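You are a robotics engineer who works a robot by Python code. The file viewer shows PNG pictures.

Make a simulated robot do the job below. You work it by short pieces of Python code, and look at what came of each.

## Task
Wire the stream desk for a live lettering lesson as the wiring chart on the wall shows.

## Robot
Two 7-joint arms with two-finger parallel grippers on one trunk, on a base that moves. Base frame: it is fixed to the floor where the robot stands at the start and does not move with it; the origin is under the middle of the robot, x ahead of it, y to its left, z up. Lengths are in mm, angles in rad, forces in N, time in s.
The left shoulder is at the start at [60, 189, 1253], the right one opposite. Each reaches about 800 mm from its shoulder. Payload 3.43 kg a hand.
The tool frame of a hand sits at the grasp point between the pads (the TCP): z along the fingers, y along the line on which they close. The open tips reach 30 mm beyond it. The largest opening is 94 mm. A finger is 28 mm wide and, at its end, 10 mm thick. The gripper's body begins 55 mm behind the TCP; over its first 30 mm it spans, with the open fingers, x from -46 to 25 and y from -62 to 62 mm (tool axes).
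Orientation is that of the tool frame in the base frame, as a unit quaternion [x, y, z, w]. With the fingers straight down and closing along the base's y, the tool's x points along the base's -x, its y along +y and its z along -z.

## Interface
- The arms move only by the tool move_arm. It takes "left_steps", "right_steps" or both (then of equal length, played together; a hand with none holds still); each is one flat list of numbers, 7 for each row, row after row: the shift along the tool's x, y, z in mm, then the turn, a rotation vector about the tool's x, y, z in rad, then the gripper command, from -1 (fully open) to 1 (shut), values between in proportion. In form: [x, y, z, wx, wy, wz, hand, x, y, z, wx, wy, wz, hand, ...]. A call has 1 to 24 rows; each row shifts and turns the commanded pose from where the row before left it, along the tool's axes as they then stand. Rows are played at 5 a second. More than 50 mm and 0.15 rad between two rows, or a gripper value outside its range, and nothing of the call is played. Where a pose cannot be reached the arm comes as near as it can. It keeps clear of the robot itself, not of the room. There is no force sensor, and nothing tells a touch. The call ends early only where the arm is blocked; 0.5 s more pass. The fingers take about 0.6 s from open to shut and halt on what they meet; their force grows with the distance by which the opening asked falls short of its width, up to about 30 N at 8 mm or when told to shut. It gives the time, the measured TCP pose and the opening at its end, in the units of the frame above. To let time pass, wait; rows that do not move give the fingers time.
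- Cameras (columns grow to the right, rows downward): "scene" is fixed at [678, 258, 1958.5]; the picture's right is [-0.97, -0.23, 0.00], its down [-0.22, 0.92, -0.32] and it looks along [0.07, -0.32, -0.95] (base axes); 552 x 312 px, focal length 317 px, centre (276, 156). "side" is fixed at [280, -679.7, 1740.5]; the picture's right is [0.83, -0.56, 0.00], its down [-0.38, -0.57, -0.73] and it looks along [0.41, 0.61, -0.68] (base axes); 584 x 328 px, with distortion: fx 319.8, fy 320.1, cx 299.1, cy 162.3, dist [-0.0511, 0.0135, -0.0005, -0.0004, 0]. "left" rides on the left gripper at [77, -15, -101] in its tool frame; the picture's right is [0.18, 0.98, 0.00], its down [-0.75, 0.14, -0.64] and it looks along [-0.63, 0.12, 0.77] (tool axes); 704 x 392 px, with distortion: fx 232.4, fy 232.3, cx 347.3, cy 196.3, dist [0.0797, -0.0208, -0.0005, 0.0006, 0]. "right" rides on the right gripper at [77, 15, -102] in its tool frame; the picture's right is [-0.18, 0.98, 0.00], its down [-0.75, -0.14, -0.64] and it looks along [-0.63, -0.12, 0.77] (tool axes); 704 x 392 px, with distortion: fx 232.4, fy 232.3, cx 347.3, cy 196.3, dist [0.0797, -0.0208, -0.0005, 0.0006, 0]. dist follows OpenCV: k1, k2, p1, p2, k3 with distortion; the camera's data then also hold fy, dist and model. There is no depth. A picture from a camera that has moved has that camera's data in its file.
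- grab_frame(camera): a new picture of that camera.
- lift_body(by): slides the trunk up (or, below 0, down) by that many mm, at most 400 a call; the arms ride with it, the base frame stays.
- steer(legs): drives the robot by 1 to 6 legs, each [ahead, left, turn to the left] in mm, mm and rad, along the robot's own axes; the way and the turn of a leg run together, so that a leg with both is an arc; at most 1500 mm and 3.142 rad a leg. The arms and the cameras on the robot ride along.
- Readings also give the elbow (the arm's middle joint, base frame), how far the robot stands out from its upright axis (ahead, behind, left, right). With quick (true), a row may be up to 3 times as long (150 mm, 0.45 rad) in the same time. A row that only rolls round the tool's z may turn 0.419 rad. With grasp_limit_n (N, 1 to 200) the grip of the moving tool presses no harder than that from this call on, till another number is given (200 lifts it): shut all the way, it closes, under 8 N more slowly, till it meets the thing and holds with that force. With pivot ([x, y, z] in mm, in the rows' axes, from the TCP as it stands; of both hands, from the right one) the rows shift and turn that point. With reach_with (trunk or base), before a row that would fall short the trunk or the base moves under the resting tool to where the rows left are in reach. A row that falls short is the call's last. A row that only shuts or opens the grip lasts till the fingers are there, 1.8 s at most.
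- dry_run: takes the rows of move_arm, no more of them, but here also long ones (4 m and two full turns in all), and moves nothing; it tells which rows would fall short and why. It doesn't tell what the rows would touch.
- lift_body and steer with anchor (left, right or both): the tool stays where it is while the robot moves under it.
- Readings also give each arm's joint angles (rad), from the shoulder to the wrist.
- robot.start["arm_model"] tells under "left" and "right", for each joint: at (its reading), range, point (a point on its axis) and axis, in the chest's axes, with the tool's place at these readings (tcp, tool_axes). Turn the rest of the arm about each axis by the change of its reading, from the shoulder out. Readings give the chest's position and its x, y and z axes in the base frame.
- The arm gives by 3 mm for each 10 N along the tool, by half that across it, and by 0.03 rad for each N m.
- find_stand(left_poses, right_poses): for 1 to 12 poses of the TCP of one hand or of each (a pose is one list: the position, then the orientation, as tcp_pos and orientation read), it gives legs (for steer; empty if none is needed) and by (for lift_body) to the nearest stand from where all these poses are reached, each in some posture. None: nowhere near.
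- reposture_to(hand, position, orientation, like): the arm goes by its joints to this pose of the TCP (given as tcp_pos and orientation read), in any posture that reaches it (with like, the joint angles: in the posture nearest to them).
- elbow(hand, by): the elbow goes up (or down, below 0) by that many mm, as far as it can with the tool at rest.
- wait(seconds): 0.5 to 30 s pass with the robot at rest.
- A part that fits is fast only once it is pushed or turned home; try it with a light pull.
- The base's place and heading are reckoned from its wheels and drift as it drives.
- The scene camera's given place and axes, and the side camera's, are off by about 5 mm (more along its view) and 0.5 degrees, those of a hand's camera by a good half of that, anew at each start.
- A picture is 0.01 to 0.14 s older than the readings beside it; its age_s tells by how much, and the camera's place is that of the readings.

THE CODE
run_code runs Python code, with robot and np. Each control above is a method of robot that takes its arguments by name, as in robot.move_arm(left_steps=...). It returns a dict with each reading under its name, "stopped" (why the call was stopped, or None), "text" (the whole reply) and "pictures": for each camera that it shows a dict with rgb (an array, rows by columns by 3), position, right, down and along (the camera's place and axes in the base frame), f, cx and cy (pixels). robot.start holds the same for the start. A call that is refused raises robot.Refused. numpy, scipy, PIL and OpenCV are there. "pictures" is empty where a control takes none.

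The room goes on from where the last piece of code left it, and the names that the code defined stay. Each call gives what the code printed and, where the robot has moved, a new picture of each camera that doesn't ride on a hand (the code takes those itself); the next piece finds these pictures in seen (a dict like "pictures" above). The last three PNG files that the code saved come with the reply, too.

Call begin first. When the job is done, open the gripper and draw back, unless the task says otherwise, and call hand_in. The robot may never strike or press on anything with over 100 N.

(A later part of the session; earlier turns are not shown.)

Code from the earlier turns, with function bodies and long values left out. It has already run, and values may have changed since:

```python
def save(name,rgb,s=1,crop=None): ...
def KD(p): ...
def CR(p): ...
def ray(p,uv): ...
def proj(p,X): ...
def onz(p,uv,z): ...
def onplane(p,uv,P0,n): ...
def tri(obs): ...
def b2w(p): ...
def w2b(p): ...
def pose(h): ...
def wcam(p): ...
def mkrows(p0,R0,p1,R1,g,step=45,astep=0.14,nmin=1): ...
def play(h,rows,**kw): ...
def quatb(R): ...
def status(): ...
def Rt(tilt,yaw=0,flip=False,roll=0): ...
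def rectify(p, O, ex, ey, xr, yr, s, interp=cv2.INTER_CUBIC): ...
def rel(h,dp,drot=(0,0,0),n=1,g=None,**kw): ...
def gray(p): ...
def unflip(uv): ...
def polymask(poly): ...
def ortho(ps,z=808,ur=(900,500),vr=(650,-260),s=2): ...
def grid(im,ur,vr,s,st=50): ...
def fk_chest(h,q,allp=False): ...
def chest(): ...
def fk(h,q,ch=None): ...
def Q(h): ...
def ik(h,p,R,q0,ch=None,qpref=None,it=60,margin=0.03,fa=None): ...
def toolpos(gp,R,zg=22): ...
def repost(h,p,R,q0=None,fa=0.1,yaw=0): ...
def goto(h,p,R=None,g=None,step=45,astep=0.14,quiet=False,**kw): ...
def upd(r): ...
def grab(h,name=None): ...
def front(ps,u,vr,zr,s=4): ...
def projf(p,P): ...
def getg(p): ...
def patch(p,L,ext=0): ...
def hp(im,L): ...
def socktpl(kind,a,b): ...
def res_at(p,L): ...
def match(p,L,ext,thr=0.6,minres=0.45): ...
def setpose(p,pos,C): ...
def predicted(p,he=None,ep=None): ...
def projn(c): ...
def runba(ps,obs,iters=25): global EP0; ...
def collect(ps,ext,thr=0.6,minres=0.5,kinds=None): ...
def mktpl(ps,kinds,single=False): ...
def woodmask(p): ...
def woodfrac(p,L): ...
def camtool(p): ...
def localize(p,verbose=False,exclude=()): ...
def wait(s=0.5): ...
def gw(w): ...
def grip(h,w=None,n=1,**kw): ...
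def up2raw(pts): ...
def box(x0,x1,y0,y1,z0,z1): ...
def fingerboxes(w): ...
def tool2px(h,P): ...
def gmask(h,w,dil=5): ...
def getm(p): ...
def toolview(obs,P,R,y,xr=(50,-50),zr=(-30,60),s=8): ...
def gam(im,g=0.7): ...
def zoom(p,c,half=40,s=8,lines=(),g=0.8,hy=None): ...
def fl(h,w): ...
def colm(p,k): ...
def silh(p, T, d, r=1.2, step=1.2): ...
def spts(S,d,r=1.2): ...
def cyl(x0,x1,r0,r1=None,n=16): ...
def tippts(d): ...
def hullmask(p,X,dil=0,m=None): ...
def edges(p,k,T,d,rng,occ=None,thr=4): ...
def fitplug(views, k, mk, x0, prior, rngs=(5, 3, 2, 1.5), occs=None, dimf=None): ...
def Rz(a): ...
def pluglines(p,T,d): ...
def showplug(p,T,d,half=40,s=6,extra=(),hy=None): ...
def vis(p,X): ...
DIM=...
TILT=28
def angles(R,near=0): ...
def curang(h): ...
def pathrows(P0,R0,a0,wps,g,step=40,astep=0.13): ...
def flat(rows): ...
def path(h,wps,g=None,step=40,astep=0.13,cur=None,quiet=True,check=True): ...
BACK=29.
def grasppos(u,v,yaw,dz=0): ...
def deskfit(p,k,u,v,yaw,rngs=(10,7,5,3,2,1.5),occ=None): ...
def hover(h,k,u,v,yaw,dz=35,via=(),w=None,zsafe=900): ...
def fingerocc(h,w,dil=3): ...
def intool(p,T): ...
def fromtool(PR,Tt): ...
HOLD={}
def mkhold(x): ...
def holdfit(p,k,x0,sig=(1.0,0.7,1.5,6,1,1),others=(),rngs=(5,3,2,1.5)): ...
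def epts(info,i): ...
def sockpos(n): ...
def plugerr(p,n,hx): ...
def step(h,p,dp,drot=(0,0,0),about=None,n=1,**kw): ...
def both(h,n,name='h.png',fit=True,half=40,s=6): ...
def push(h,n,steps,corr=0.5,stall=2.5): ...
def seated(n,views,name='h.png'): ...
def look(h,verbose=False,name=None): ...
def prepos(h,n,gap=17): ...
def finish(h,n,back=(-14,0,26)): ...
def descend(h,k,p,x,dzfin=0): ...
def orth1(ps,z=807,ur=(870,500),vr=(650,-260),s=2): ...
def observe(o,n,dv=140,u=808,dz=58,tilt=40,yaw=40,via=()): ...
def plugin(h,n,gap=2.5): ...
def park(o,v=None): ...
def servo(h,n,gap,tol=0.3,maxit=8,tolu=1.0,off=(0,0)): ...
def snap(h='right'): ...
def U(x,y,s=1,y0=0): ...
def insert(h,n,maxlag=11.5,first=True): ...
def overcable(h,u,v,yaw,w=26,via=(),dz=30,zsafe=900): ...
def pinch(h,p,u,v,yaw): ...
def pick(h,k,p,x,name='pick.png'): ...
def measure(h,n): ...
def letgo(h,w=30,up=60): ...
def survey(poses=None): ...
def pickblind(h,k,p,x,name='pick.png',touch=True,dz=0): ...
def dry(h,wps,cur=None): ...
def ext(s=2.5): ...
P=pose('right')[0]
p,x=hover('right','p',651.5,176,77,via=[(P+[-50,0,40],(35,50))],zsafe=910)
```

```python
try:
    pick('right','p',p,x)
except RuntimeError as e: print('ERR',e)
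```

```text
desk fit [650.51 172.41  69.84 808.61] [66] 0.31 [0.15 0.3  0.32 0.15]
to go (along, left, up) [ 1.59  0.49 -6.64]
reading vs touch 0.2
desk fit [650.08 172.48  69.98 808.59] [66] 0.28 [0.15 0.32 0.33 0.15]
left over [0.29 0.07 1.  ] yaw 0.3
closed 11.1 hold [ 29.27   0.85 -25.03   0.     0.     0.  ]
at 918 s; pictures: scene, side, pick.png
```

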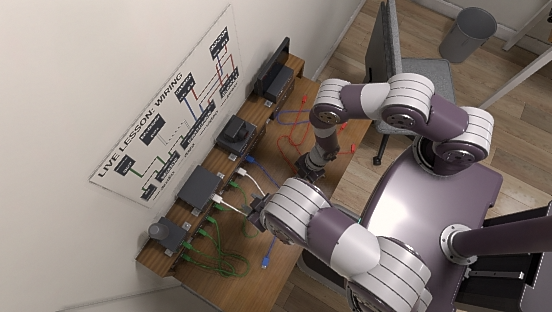

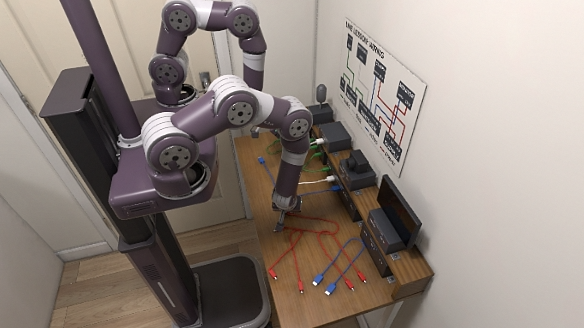

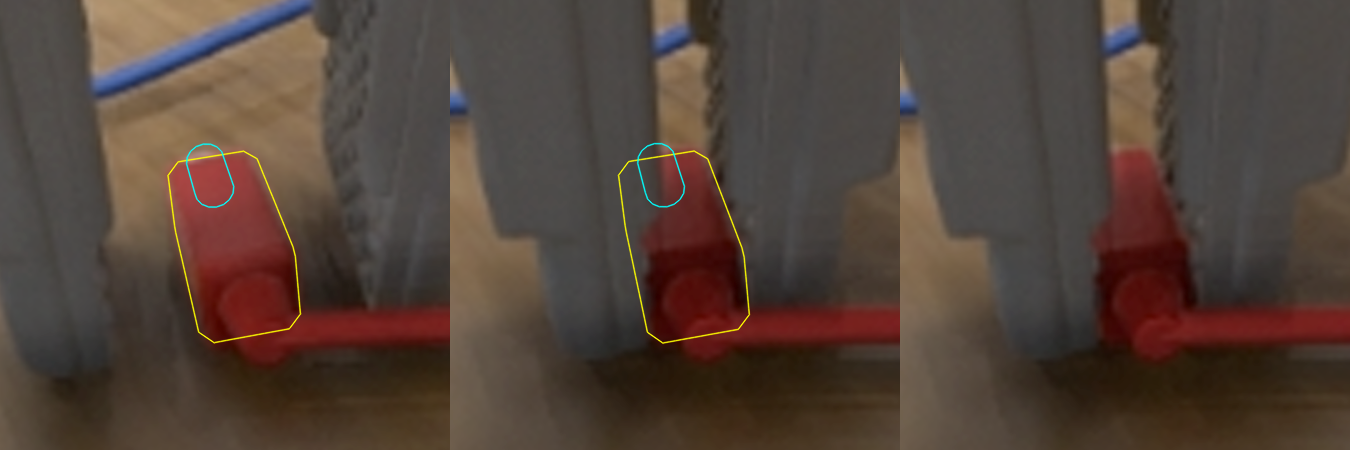

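```python
pp=prepos('right','SW_12'); print(pp)
P=pose('right')[0]
path('right',[(P+[0,0,55],(TILT,70)),([690,160,905],(TILT,35)),([745,115,900],(TILT,5)),([775,72,880],(TILT,0)),(pp,(TILT,0))],step=15,quiet=False); wait()
observe('left','SW_12',dz=62,via=[([730,270,990],(40,-30))])
a,b=measure('right','SW_12'); print(HOLD['right']); ext()
```

```text
[797.3   65.97 869.05]
right [797.97  63.7  868.3 ] [28.29  0.06  0.26] w 11.1 q [-0.15  1.16  0.59  1.31  0.18 -0.41 -0.02] t 922.2
left [810.48 208.24 910.4 ] [ 39.99 -39.92  -0.12] w 0.0 q [-0.26  1.05  0.73  1.18 -0.57 -0.54  0.15] t 925.2
hold fit [ 29.83   0.86 -24.43   3.97  -0.03  -0.02] [7, 11] 0.09 [0.38 0.25 0.19 1.03 0.5  0.5 ]
tip err (array([-16.5 ,  -2.38,   1.12]), array([ 0.18, -4.21, -0.15])) loc 15 7
15 [0.03 0.07 0.07] [0.11 0.13 0.18]
[ 29.83   0.85 -24.43   3.97  -0.    -0.  ]
at 926 s; pictures: scene, side, h.png, r.png, b.png
```

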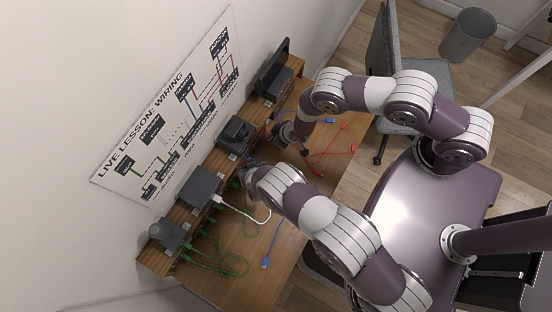

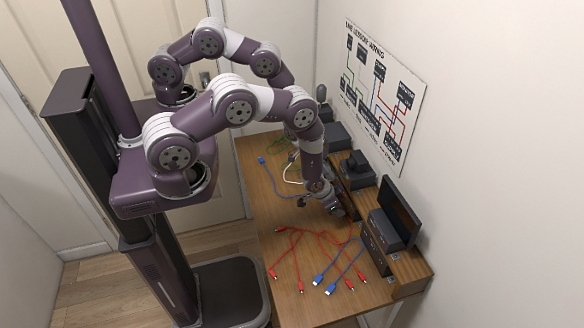

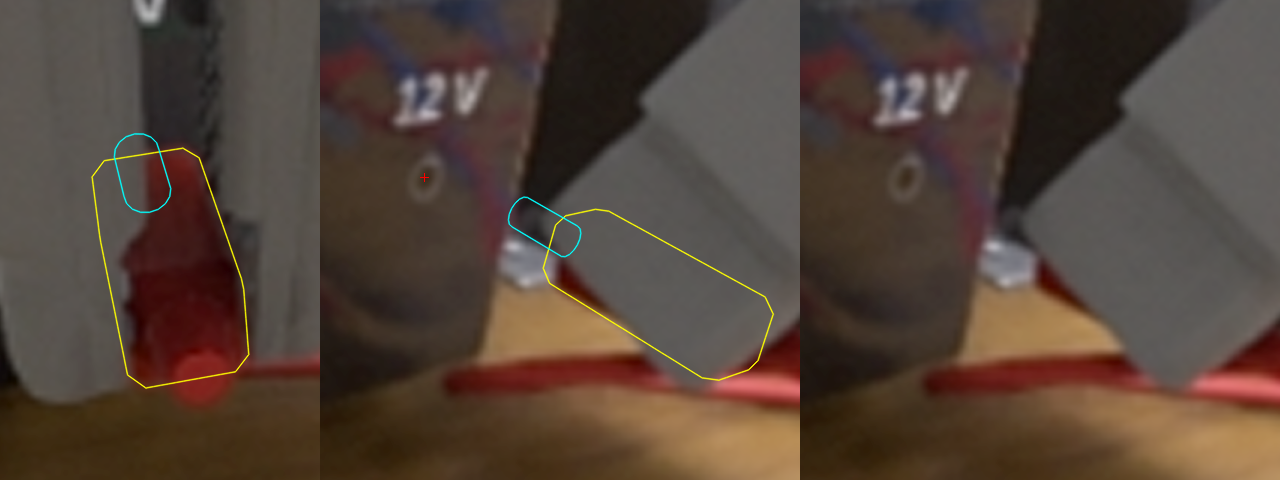

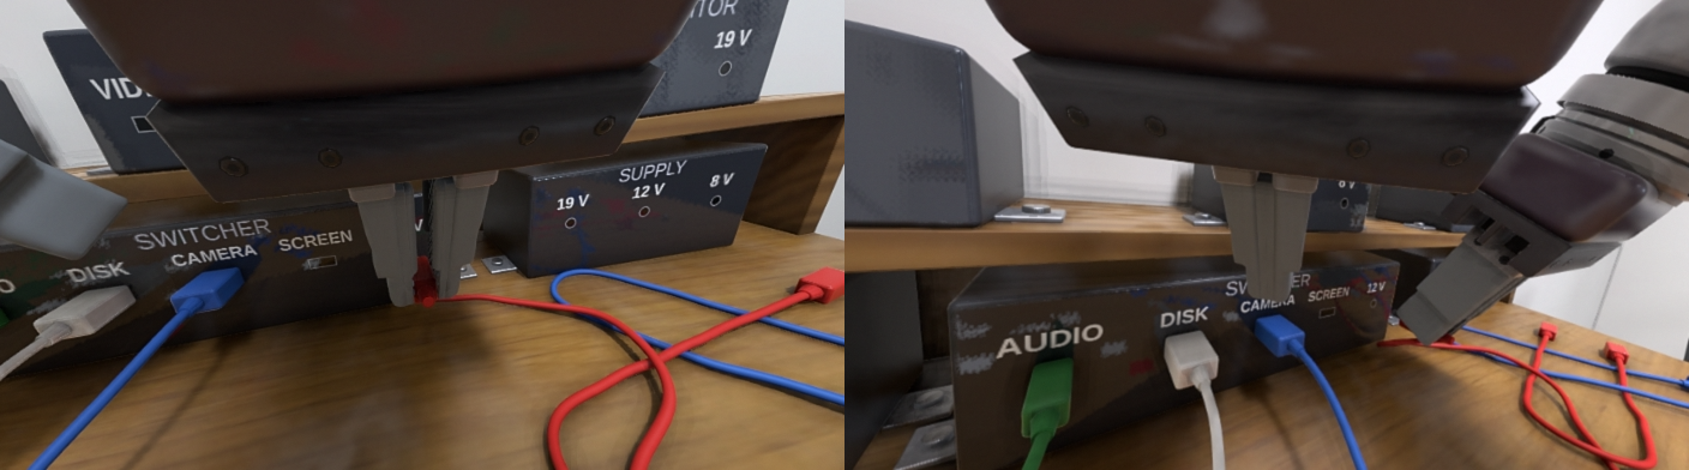

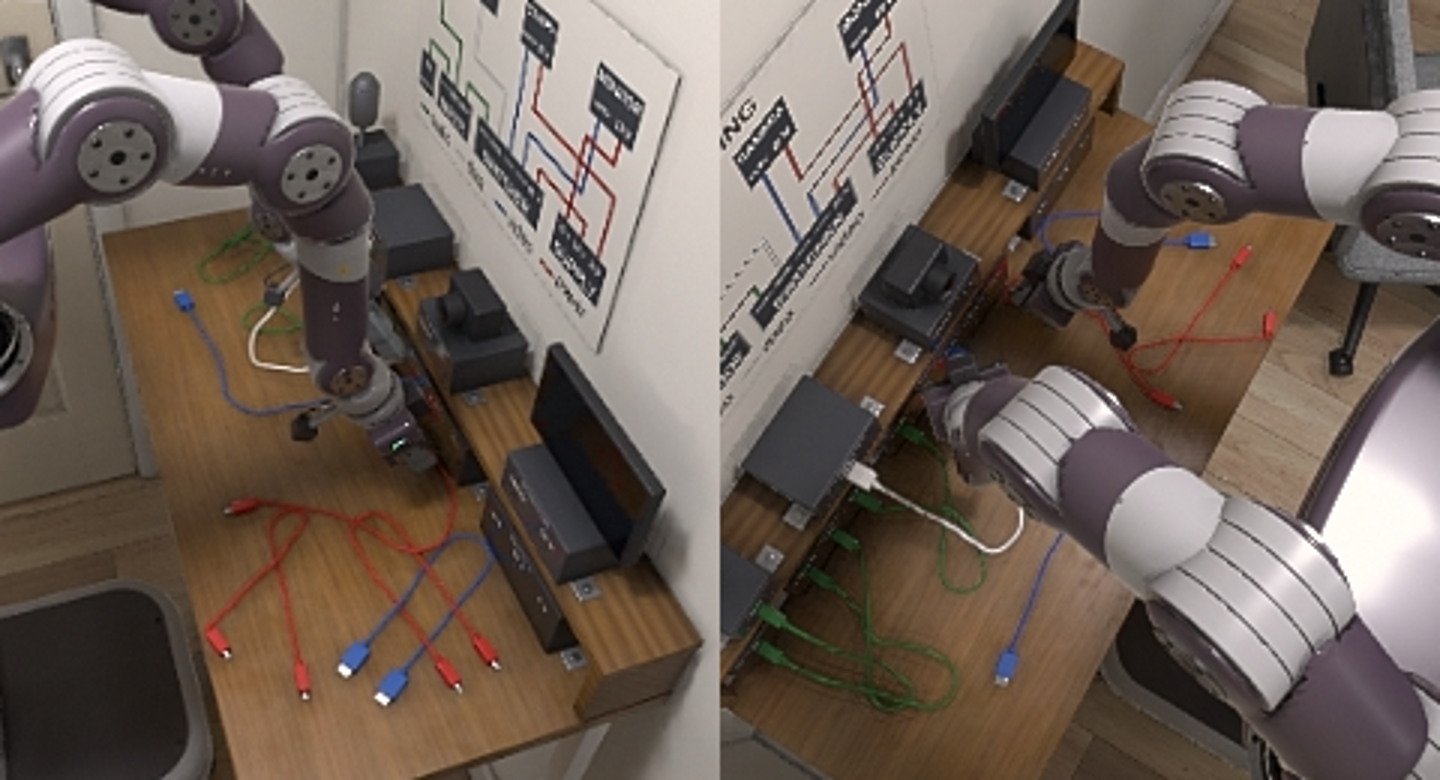

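```python
servo('right','SW_12',6,maxit=5); a,b=measure('right','SW_12'); print(HOLD['right'])
S=sockpos('SW_12'); T=fromtool(camtool(a),mkhold(HOLD['right']))
c=projf(b,(T[0]+T[1][:,0]*5)[None])[0]
def enh(im,g=0.6): return (255*(np.asarray(im)/255.)**g).astype(np.uint8)
save('z.png',enh(np.hstack([zoom(b,c,24,14,pluglines(b,T,DIM['p'])),zoom(b,c,24,14)])))
```

```text
servo 5 [-6.92  0.76 -0.74] rot [ 0.12 -0.04 -0.09] loc 15 sd [0.03 0.05 0.06]
hold fit [ 30.13   0.86 -24.31   7.24  -0.    -0.03] [6, 9] 0.08 [0.43 0.25 0.33 3.39 0.5  0.5 ]
tip err (array([-6.62,  0.77, -0.13]), array([ 0.09, -3.31, -0.1 ])) loc 15 7
15 [0.03 0.05 0.06] [0.13 0.16 0.18]
[ 30.13   0.85 -24.31   7.24  -0.    -0.  ]
at 931 s; pictures: scene, side, h.png, r.png, z.png
```

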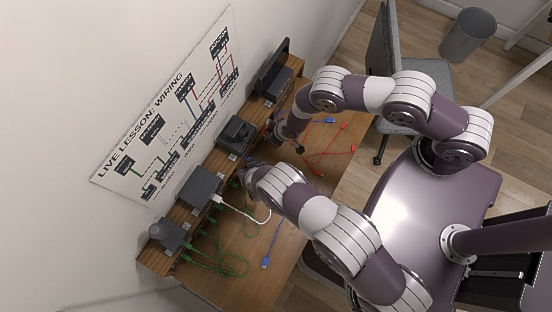

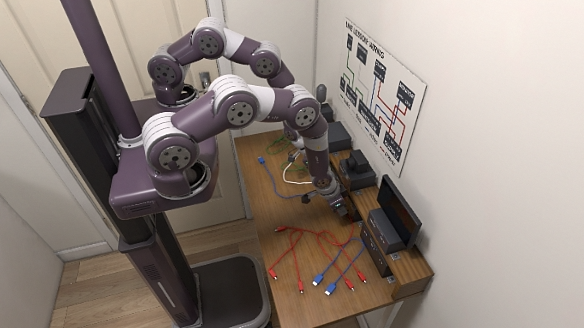

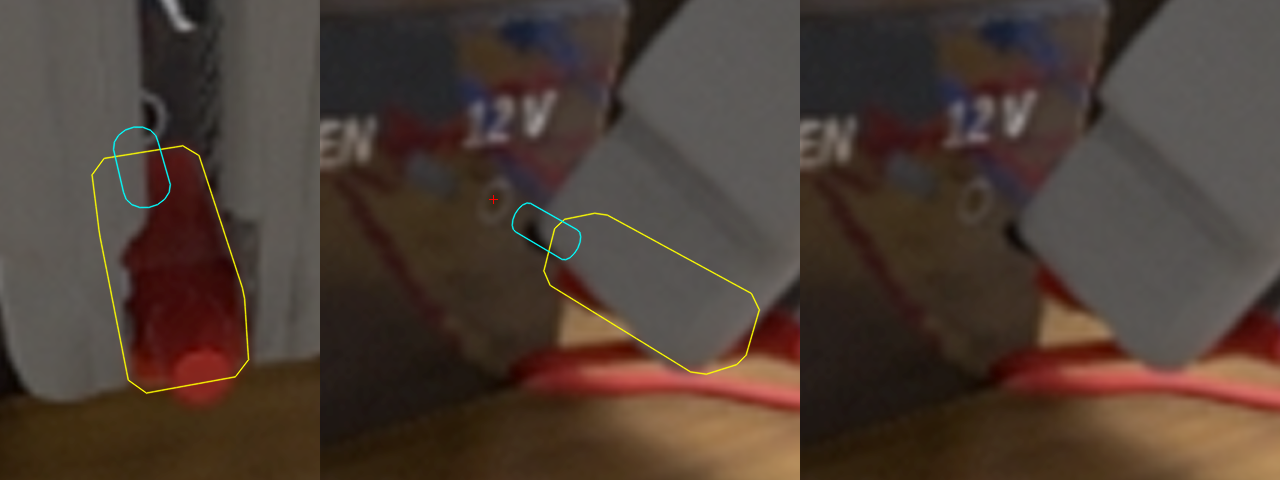

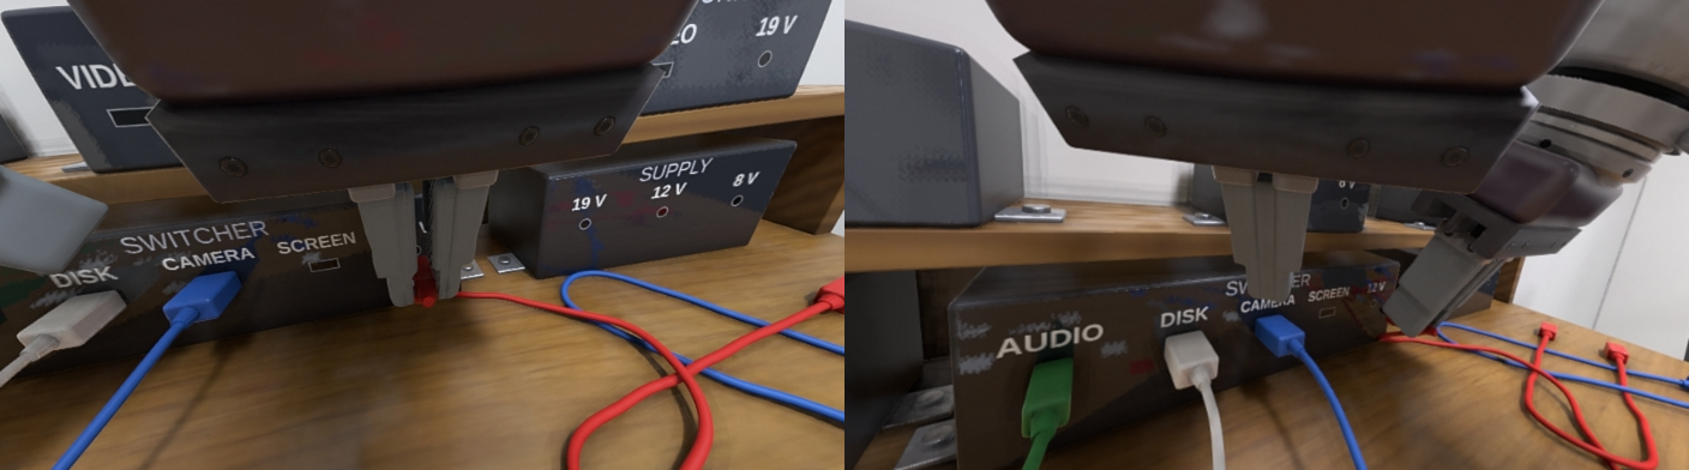

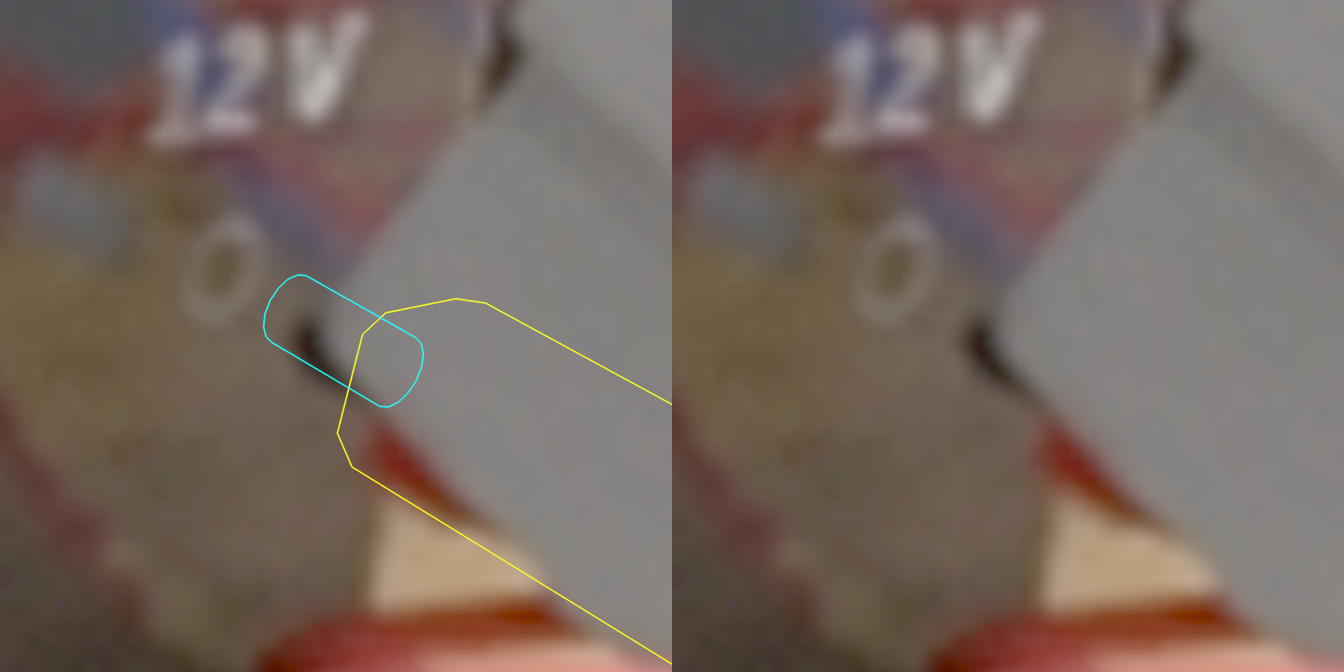

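```python
print(BACK)
path('left',[([770,250,935],(45,-45))])
path('right',[([780,70,880],(TILT,0)),([740,130,905],(TILT,40))],step=15,quiet=False); wait()
a=look('right');b=look('left'); print(a['loc'],b['loc'])
HOLD['right']=np.array([28.5,0.85,-24.5,3,0,0]); T=fromtool(camtool(a),mkhold(HOLD['right']))
c=projf(b,(T[0]-T[1][:,0]*5)[None])[0]
save('r.png',np.hstack([a['rgb'][::-1,::-1],b['rgb'][::-1,::-1]]),1.2)
save('z.png',enh(np.hstack([zoom(b,c,40,9,pluglines(b,T,DIM['p'])),zoom(b,c,40,9)]),0.75))
```

```text
29.0
right [741.17 126.7  905.1 ] [27.93 40.18 -0.28] w 11.1 q [-0.18  0.98  0.67  1.51 -0.5  -0.5  -0.02] t 934.0
3 5
at 935 s; pictures: scene, side, r.png, z.png
```

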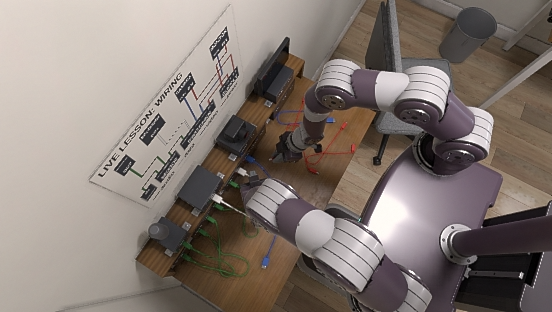

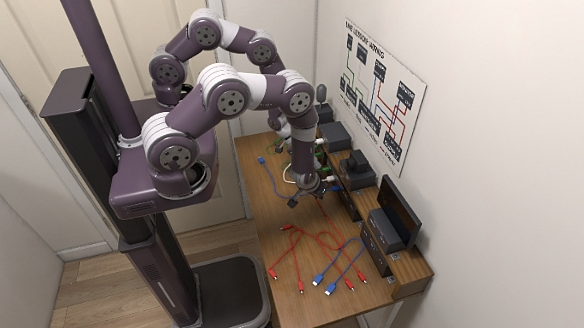

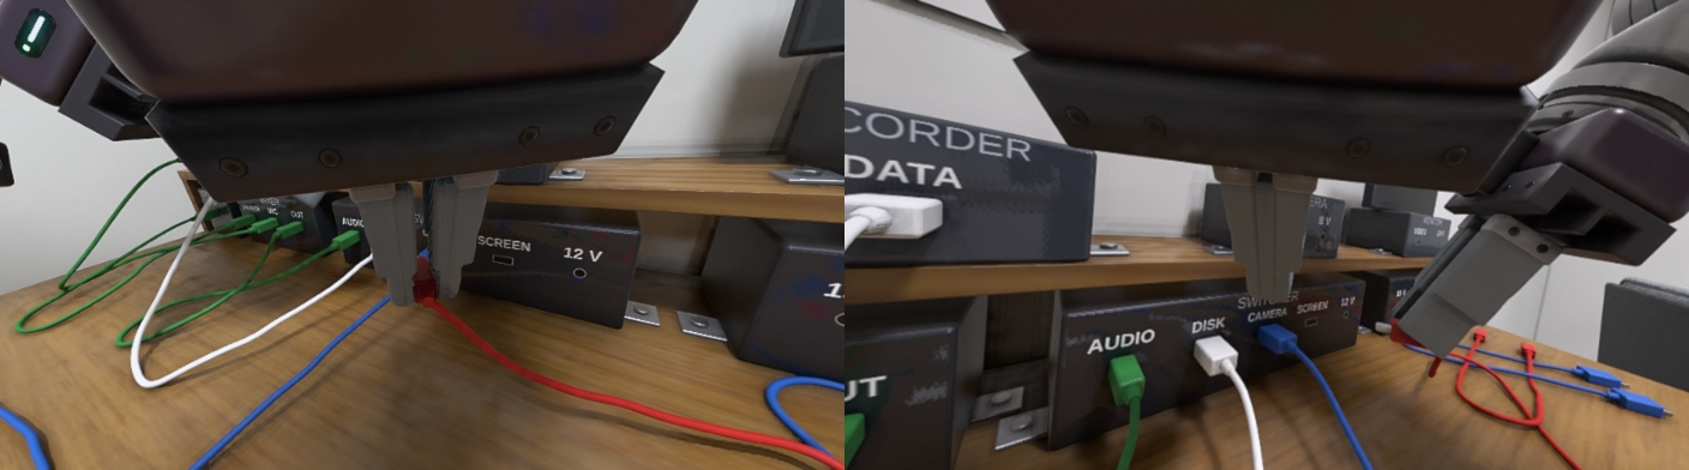

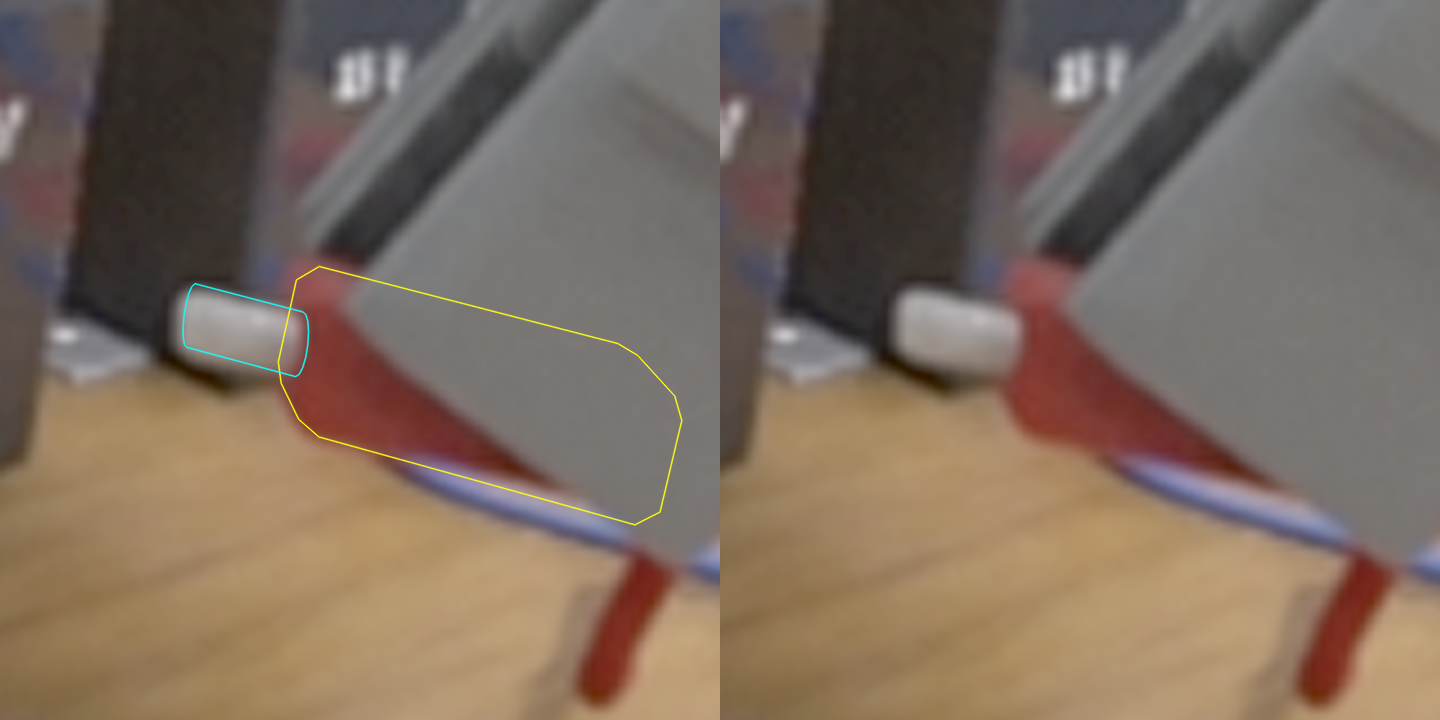

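```python
PAIRS=[(a,b)]
path('left',[([785,215,915],(45,-50))])
for P_,y_ in [([775,75,880],22),([770,60,885],35)]:
    path('right',[(P_,(TILT,y_))],step=15); wait(); a=look('right');b=look('left'); PAIRS.append((a,b)); print(a['loc'],b['loc'],np.sqrt(np.diag(a['cov']))[:3],np.sqrt(np.diag(b['cov']))[:3])
def pairfit(a,b,k,x0,d0,sig=(2,0.25,1.5,5,0.5,0.5),dsig=(0.7,)):
    PR=camtool(a); h=a['hand']; w=a['w']
    m=getm(b).astype(np.uint8).copy(); s=np.sign((PR[1].T@(b['position']-PR[0]))[1])
    pts=np.array([[x,s*y,z] for x,z in[(13.5,-40),(13.5,25),(11,28),(-12.5,28),(-15,25),(-15,-40)] for y in(w/2,w/2+10)])
    occs=[fingerocc(h,w),hullmask(b,PR[0]+pts@PR[1].T,3,m)]
    X0=np.r_[x0,d0['H']]; dimf=lambda x:dict(d0,H=x[6])
    x,info=fitplug([a,b],k,lambda x:fromtool(PR,mkhold(x[:6])),X0,lambda x:(x-X0)/np.r_[sig,dsig],rngs=(3,2,1.5),occs=occs,dimf=dimf)
    T=fromtool(PR,mkhold(x[:6])); print(x,info['n'],info['med'],info['sd'])
    c=projf(b,(T[0]-T[1][:,0]*5)[None])[0]
    return x,enh(zoom(b,c,30,9,pluglines(b,T,dimf(x))),0.75)
ims=[pairfit(a_,b_,'p',[28.7,0.85,-24.4,1,0,0],dict(DIM['p'],W=11.8,H=12))[1] for a_,b_ in PAIRS]
save('z.png',np.hstack(ims))
```

```text
15 2 [0.04 0.06 0.09] [0.29 0.51 0.32]
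5 2 [0.09 0.11 0.18] [0.29 0.51 0.32]
[ 28.42   1.   -24.04   9.85  -0.26  -0.01  12.37] [6, 40] 0.21 [0.21 0.19 0.14 0.6  0.42 0.49 0.24]
[ 29.13   0.88 -24.66   1.18  -0.03   0.01  12.4 ] [7, 24] 0.17 [0.15 0.25 0.17 1.09 0.5  0.5  0.24]
[ 28.87   0.84 -24.6    0.44   0.03  -0.03  12.36] [7, 20] 0.11 [0.31 0.24 0.15 1.09 0.49 0.5  0.27]
at 939 s; pictures: scene, side, z.png
```

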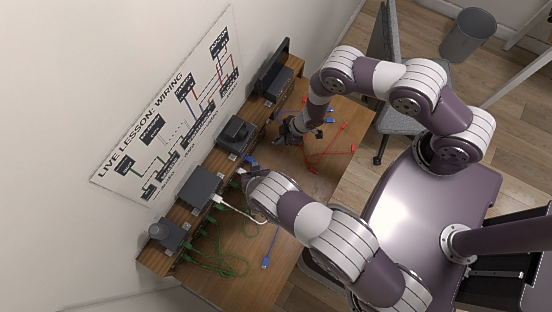

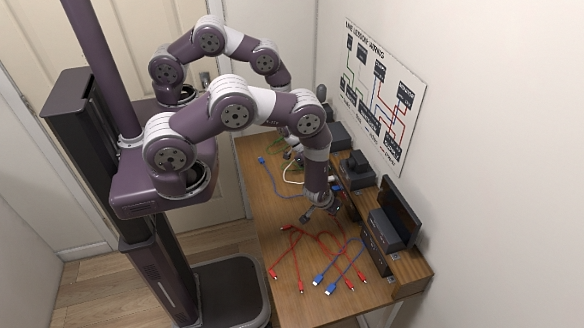

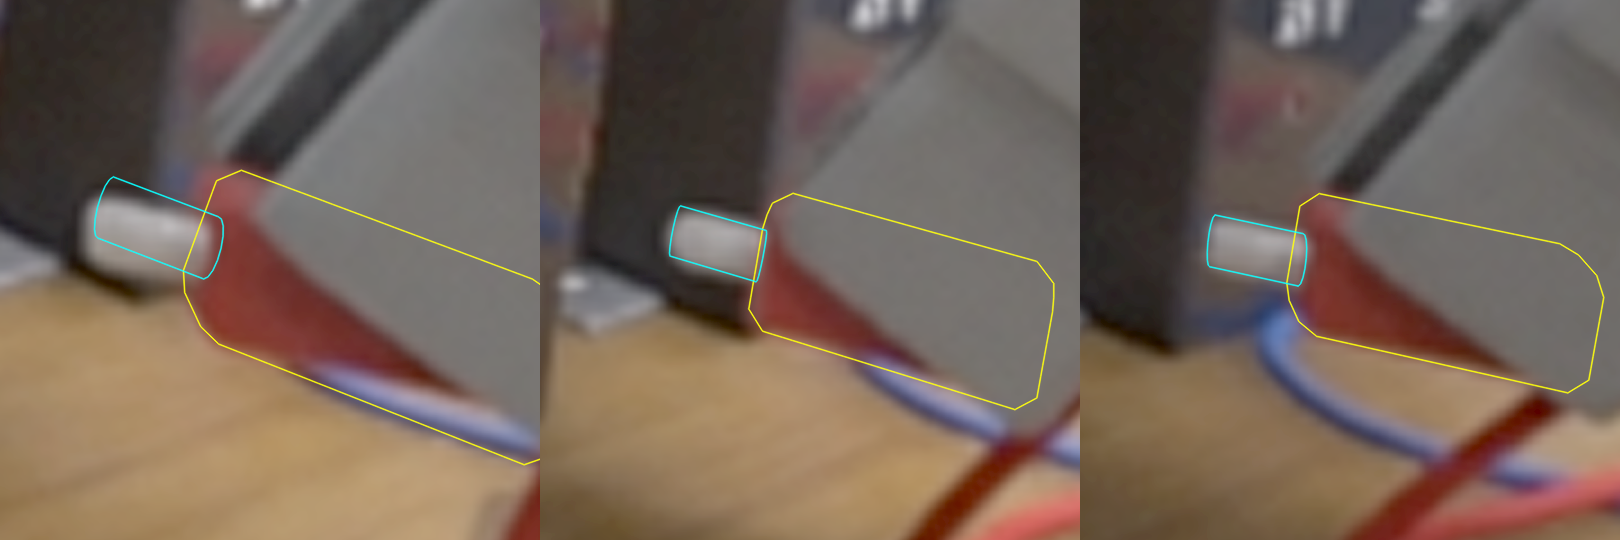

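```python
HOLD['right']=np.array([28.9,0.85,-24.6,0.4,0,0])
pp=prepos('right','SW_12')
path('right',[([780,68,875],(TILT,0)),(pp,(TILT,0))],step=15); wait()
path('left',[([808,207,906],(40,-40))]); wait()
plugin('right','SW_12')
```

```text
servo 10 [-2.11  0.32  0.33] rot [ 0.02 -0.32  0.  ] loc 15 sd [0.03 0.06 0.06]
 push lag 0.5 tip [-0.13  0.04  0.17] rot [-0.05 -0.35 -0.09] loc 15 w 11.1
 push lag 1.2 tip [ 1.66 -0.02  0.2 ] rot [-0.02 -0.13 -0.02] loc 16 w 11.1
 push lag 2.5 tip [2.93 0.01 0.2 ] rot [-0.04 -0.01 -0.08] loc 16 w 11.1
 push lag 4.2 tip [ 3.66 -0.    0.22] rot [-0.05  0.33 -0.18] loc 16 w 11.1
 push lag 5.8 tip [4.59 0.01 0.2 ] rot [-0.09  0.52 -0.17] loc 16 w 11.1
 push lag 4.5 tip [ 8.36 -0.02  0.13] rot [-0.07  0.47 -0.08] loc 17 w 11.1
 push lag 5.5 tip [ 8.89 -0.02  0.11] rot [-0.06  0.46 -0.04] loc 17 w 11.1
 push lag 7.0 tip [ 8.91 -0.03  0.11] rot [-0.06  0.38 -0.04] loc 17 w 11.1
 push lag 8.5 tip [ 8.93 -0.02  0.08] rot [-0.06  0.47  0.01] loc 17 w 11.1
home True
pull [ 8.96 -0.03  0.19] [ 0.04 -0.43  0.06] moved 0.02
open (array([10.09, -0.14,  0.09]), array([ 0.04, -0.2 ,  0.04]))
SW_12 shoulder offset [-0.18 -0.07  0.42] rot [-1.47 -0.24 -0.48] [62, 51] 0.19 [0.19 0.09 0.14]
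at 967 s; pictures: scene, side, h.png
```

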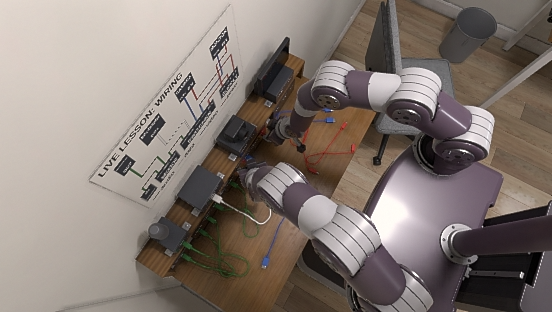

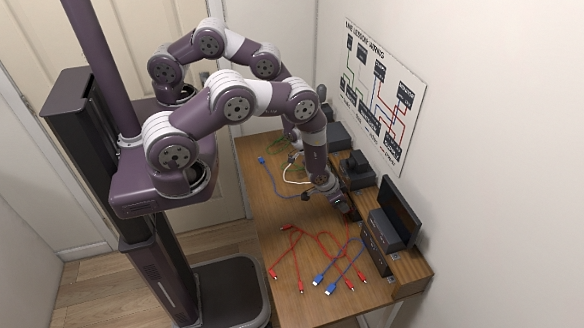

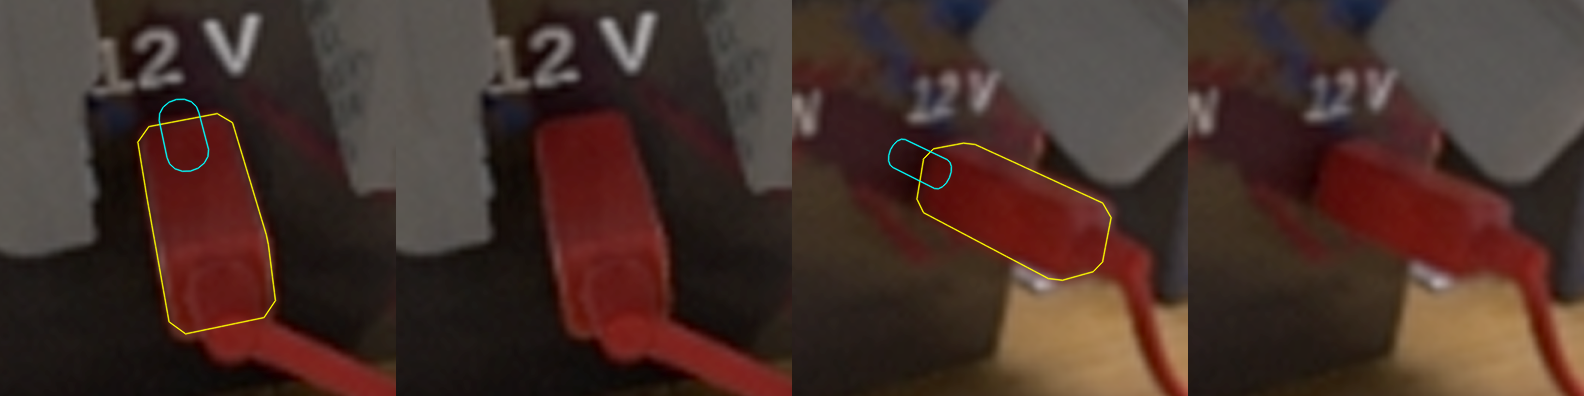

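```python
path('left',[(pose('left')[0]+[-40,20,50],curang('left')),([715,330,1010],(40,-10))])
path('right',[(pose('right')[0]+[-40,0,50],curang('right'))])
SV=[]
for P,a_ in [([700,20,950],(TILT,0)),([640,0,960],(TILT,0)),([660,-130,960],(TILT,0)),([590,-150,960],(TILT,60))]:
    path('right',[(P,a_)],g=-1.); wait(); SV.append(look('right'))
save('o.png',orth1(SV,ur=(870,490),vr=(250,-260),s=2.5)); ext(); save('c.png',SV[1]['rgb'][::-1,::-1],2)
```

```text
at 977 s; pictures: scene, side, o.png, b.png, c.png
```

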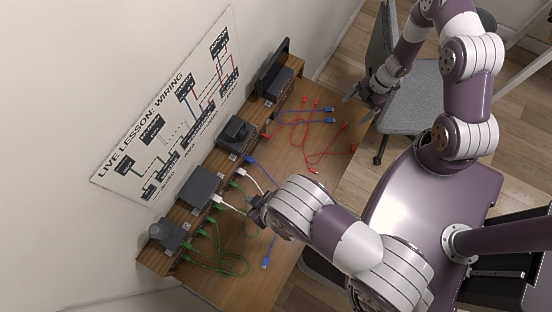

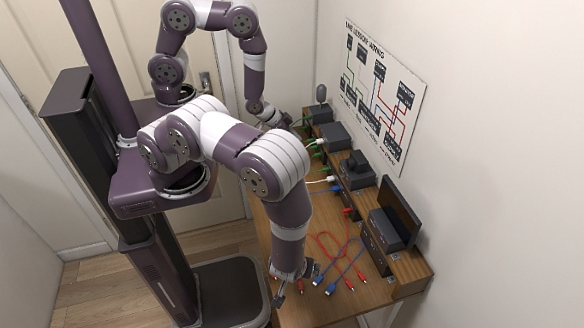

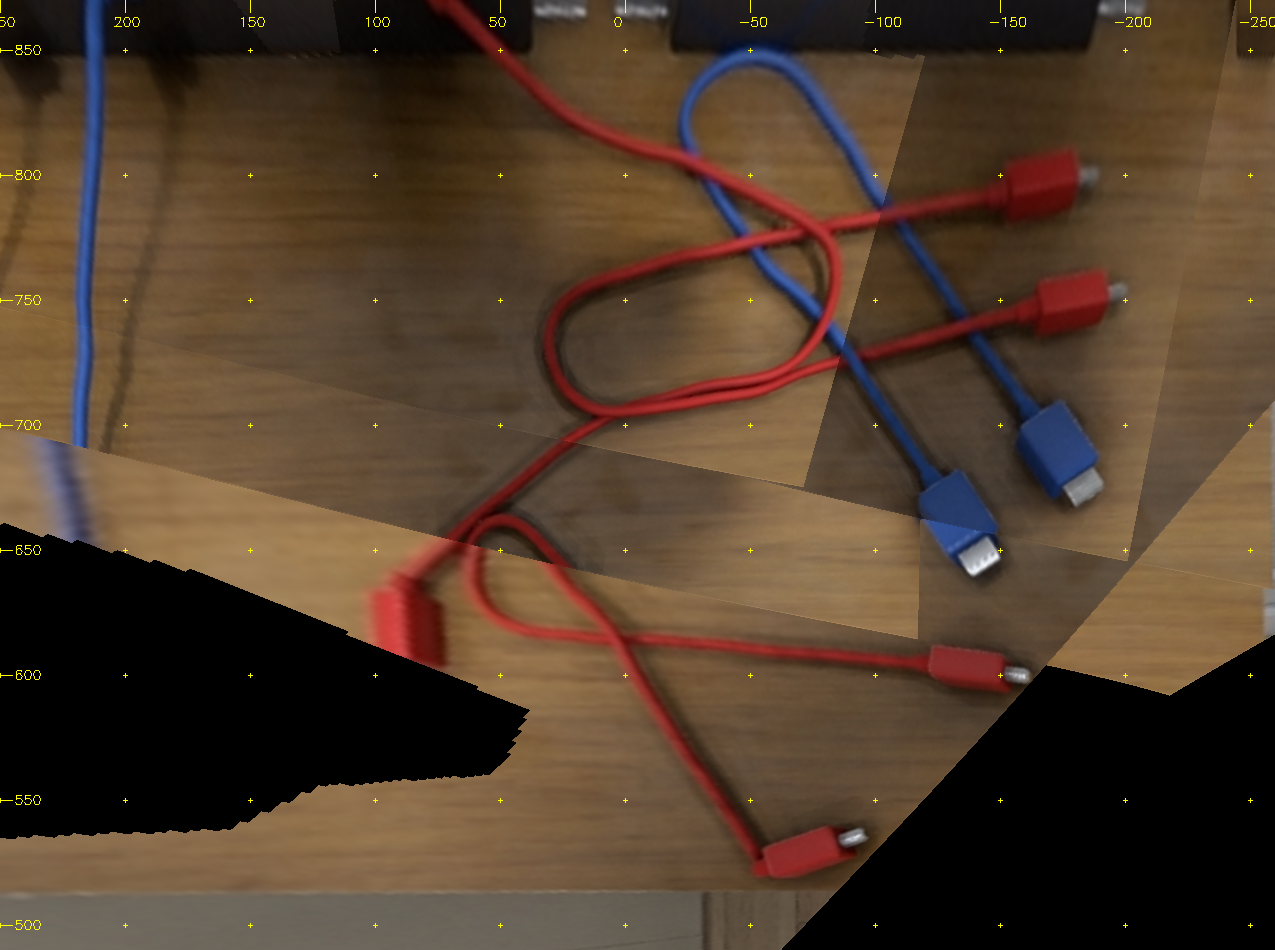

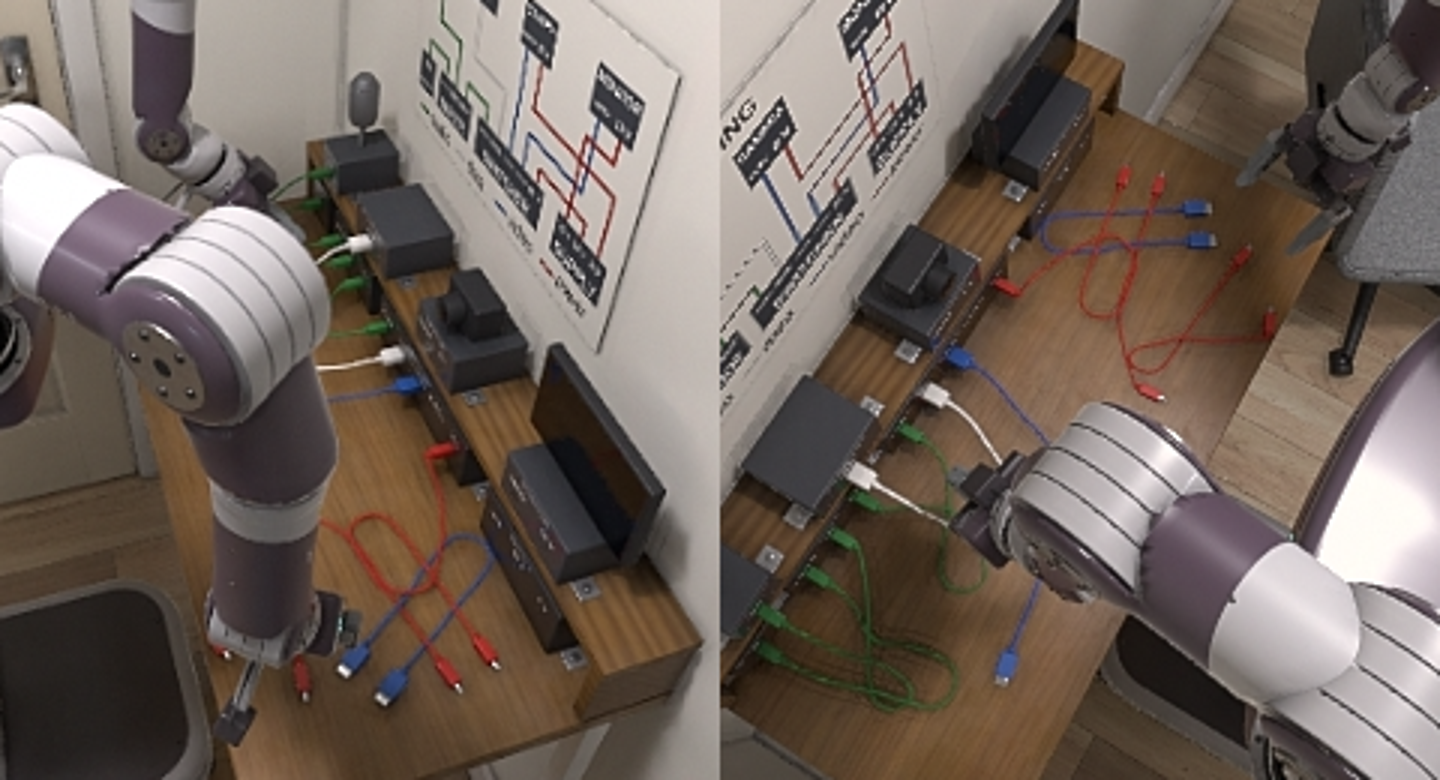

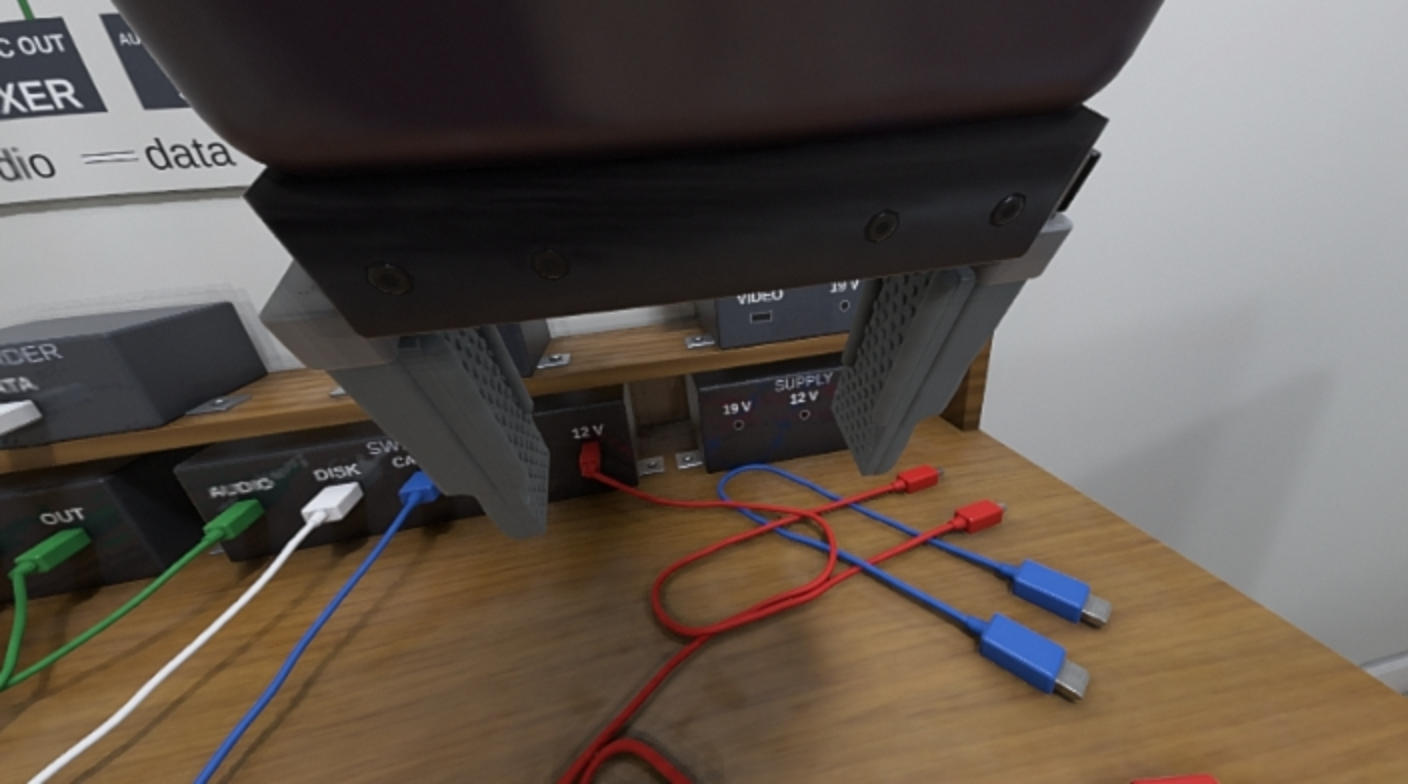

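```python
G=grasppos(653,-139,-148,0); print(G)
w1=[([690,150,1000],(35,-70)),([G[0],G[1],920],(TILT,-148)),(G,(TILT,-148))]
print(dry('left',w1))
print(dry('left',w1+[([640,-160,950],(TILT,-140)),([625,-170,1080],(35,-120)),([660,-130,1200],(50,-90)),([690,-100,1300],(62,-70))]))
print(dry('right',[([G[0],G[1],960],(TILT,-60)),([G[0],G[1],920],(TILT,-148)),(G,(TILT,-148))]))
```

```text
[ 677.59 -123.63  834.3 ]
['left hand would fall short: row 7, 8 (row 7: the arm is stretched; short by 46.0 mm and 0.227 rad; no clear posture reaches the last pose from here; it does with the base 71.0 mm ahead and -71.0 to the left and the trunk moved by -150.0; with reach_with the robot looks for a place from which the rows are in reach)']
['left hand would fall short: row 7, 8, 9, 10, 11 (row 7: the arm is stretched; short by 46.0 mm and 0.227 rad; another posture of the arm reaches the last pose; with reach_with the robot looks for a place from which the rows are in reach)']
ok
at 977 s; pictures: scene, side
```

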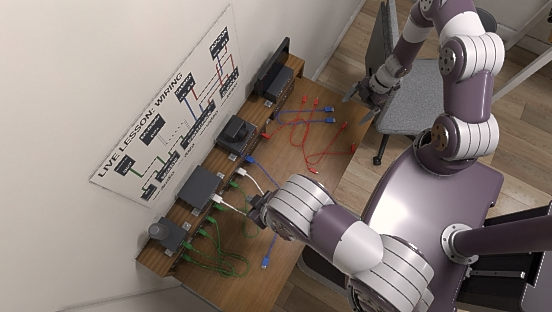

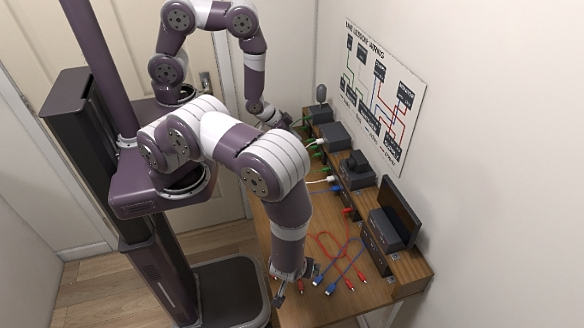

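```python
BACK=30.5
p,x=hover('right','h',653,-139,-148,via=[([660,-130,960],(TILT,-40))],w=34,zsafe=920)
```

```text
right [ 678.8  -125.95  868.2 ] [  28.47 -148.15   -0.19] w 33.8 q [ 0.2   1.45  0.12  1.32  2.62 -0.7  -0.27] t 985.1
desk fit [ 650.04 -142.47 -146.9   808.55] [83] 0.16 [0.19 0.13 0.32 0.14]
at 986 s; pictures: scene, side, h.png
```

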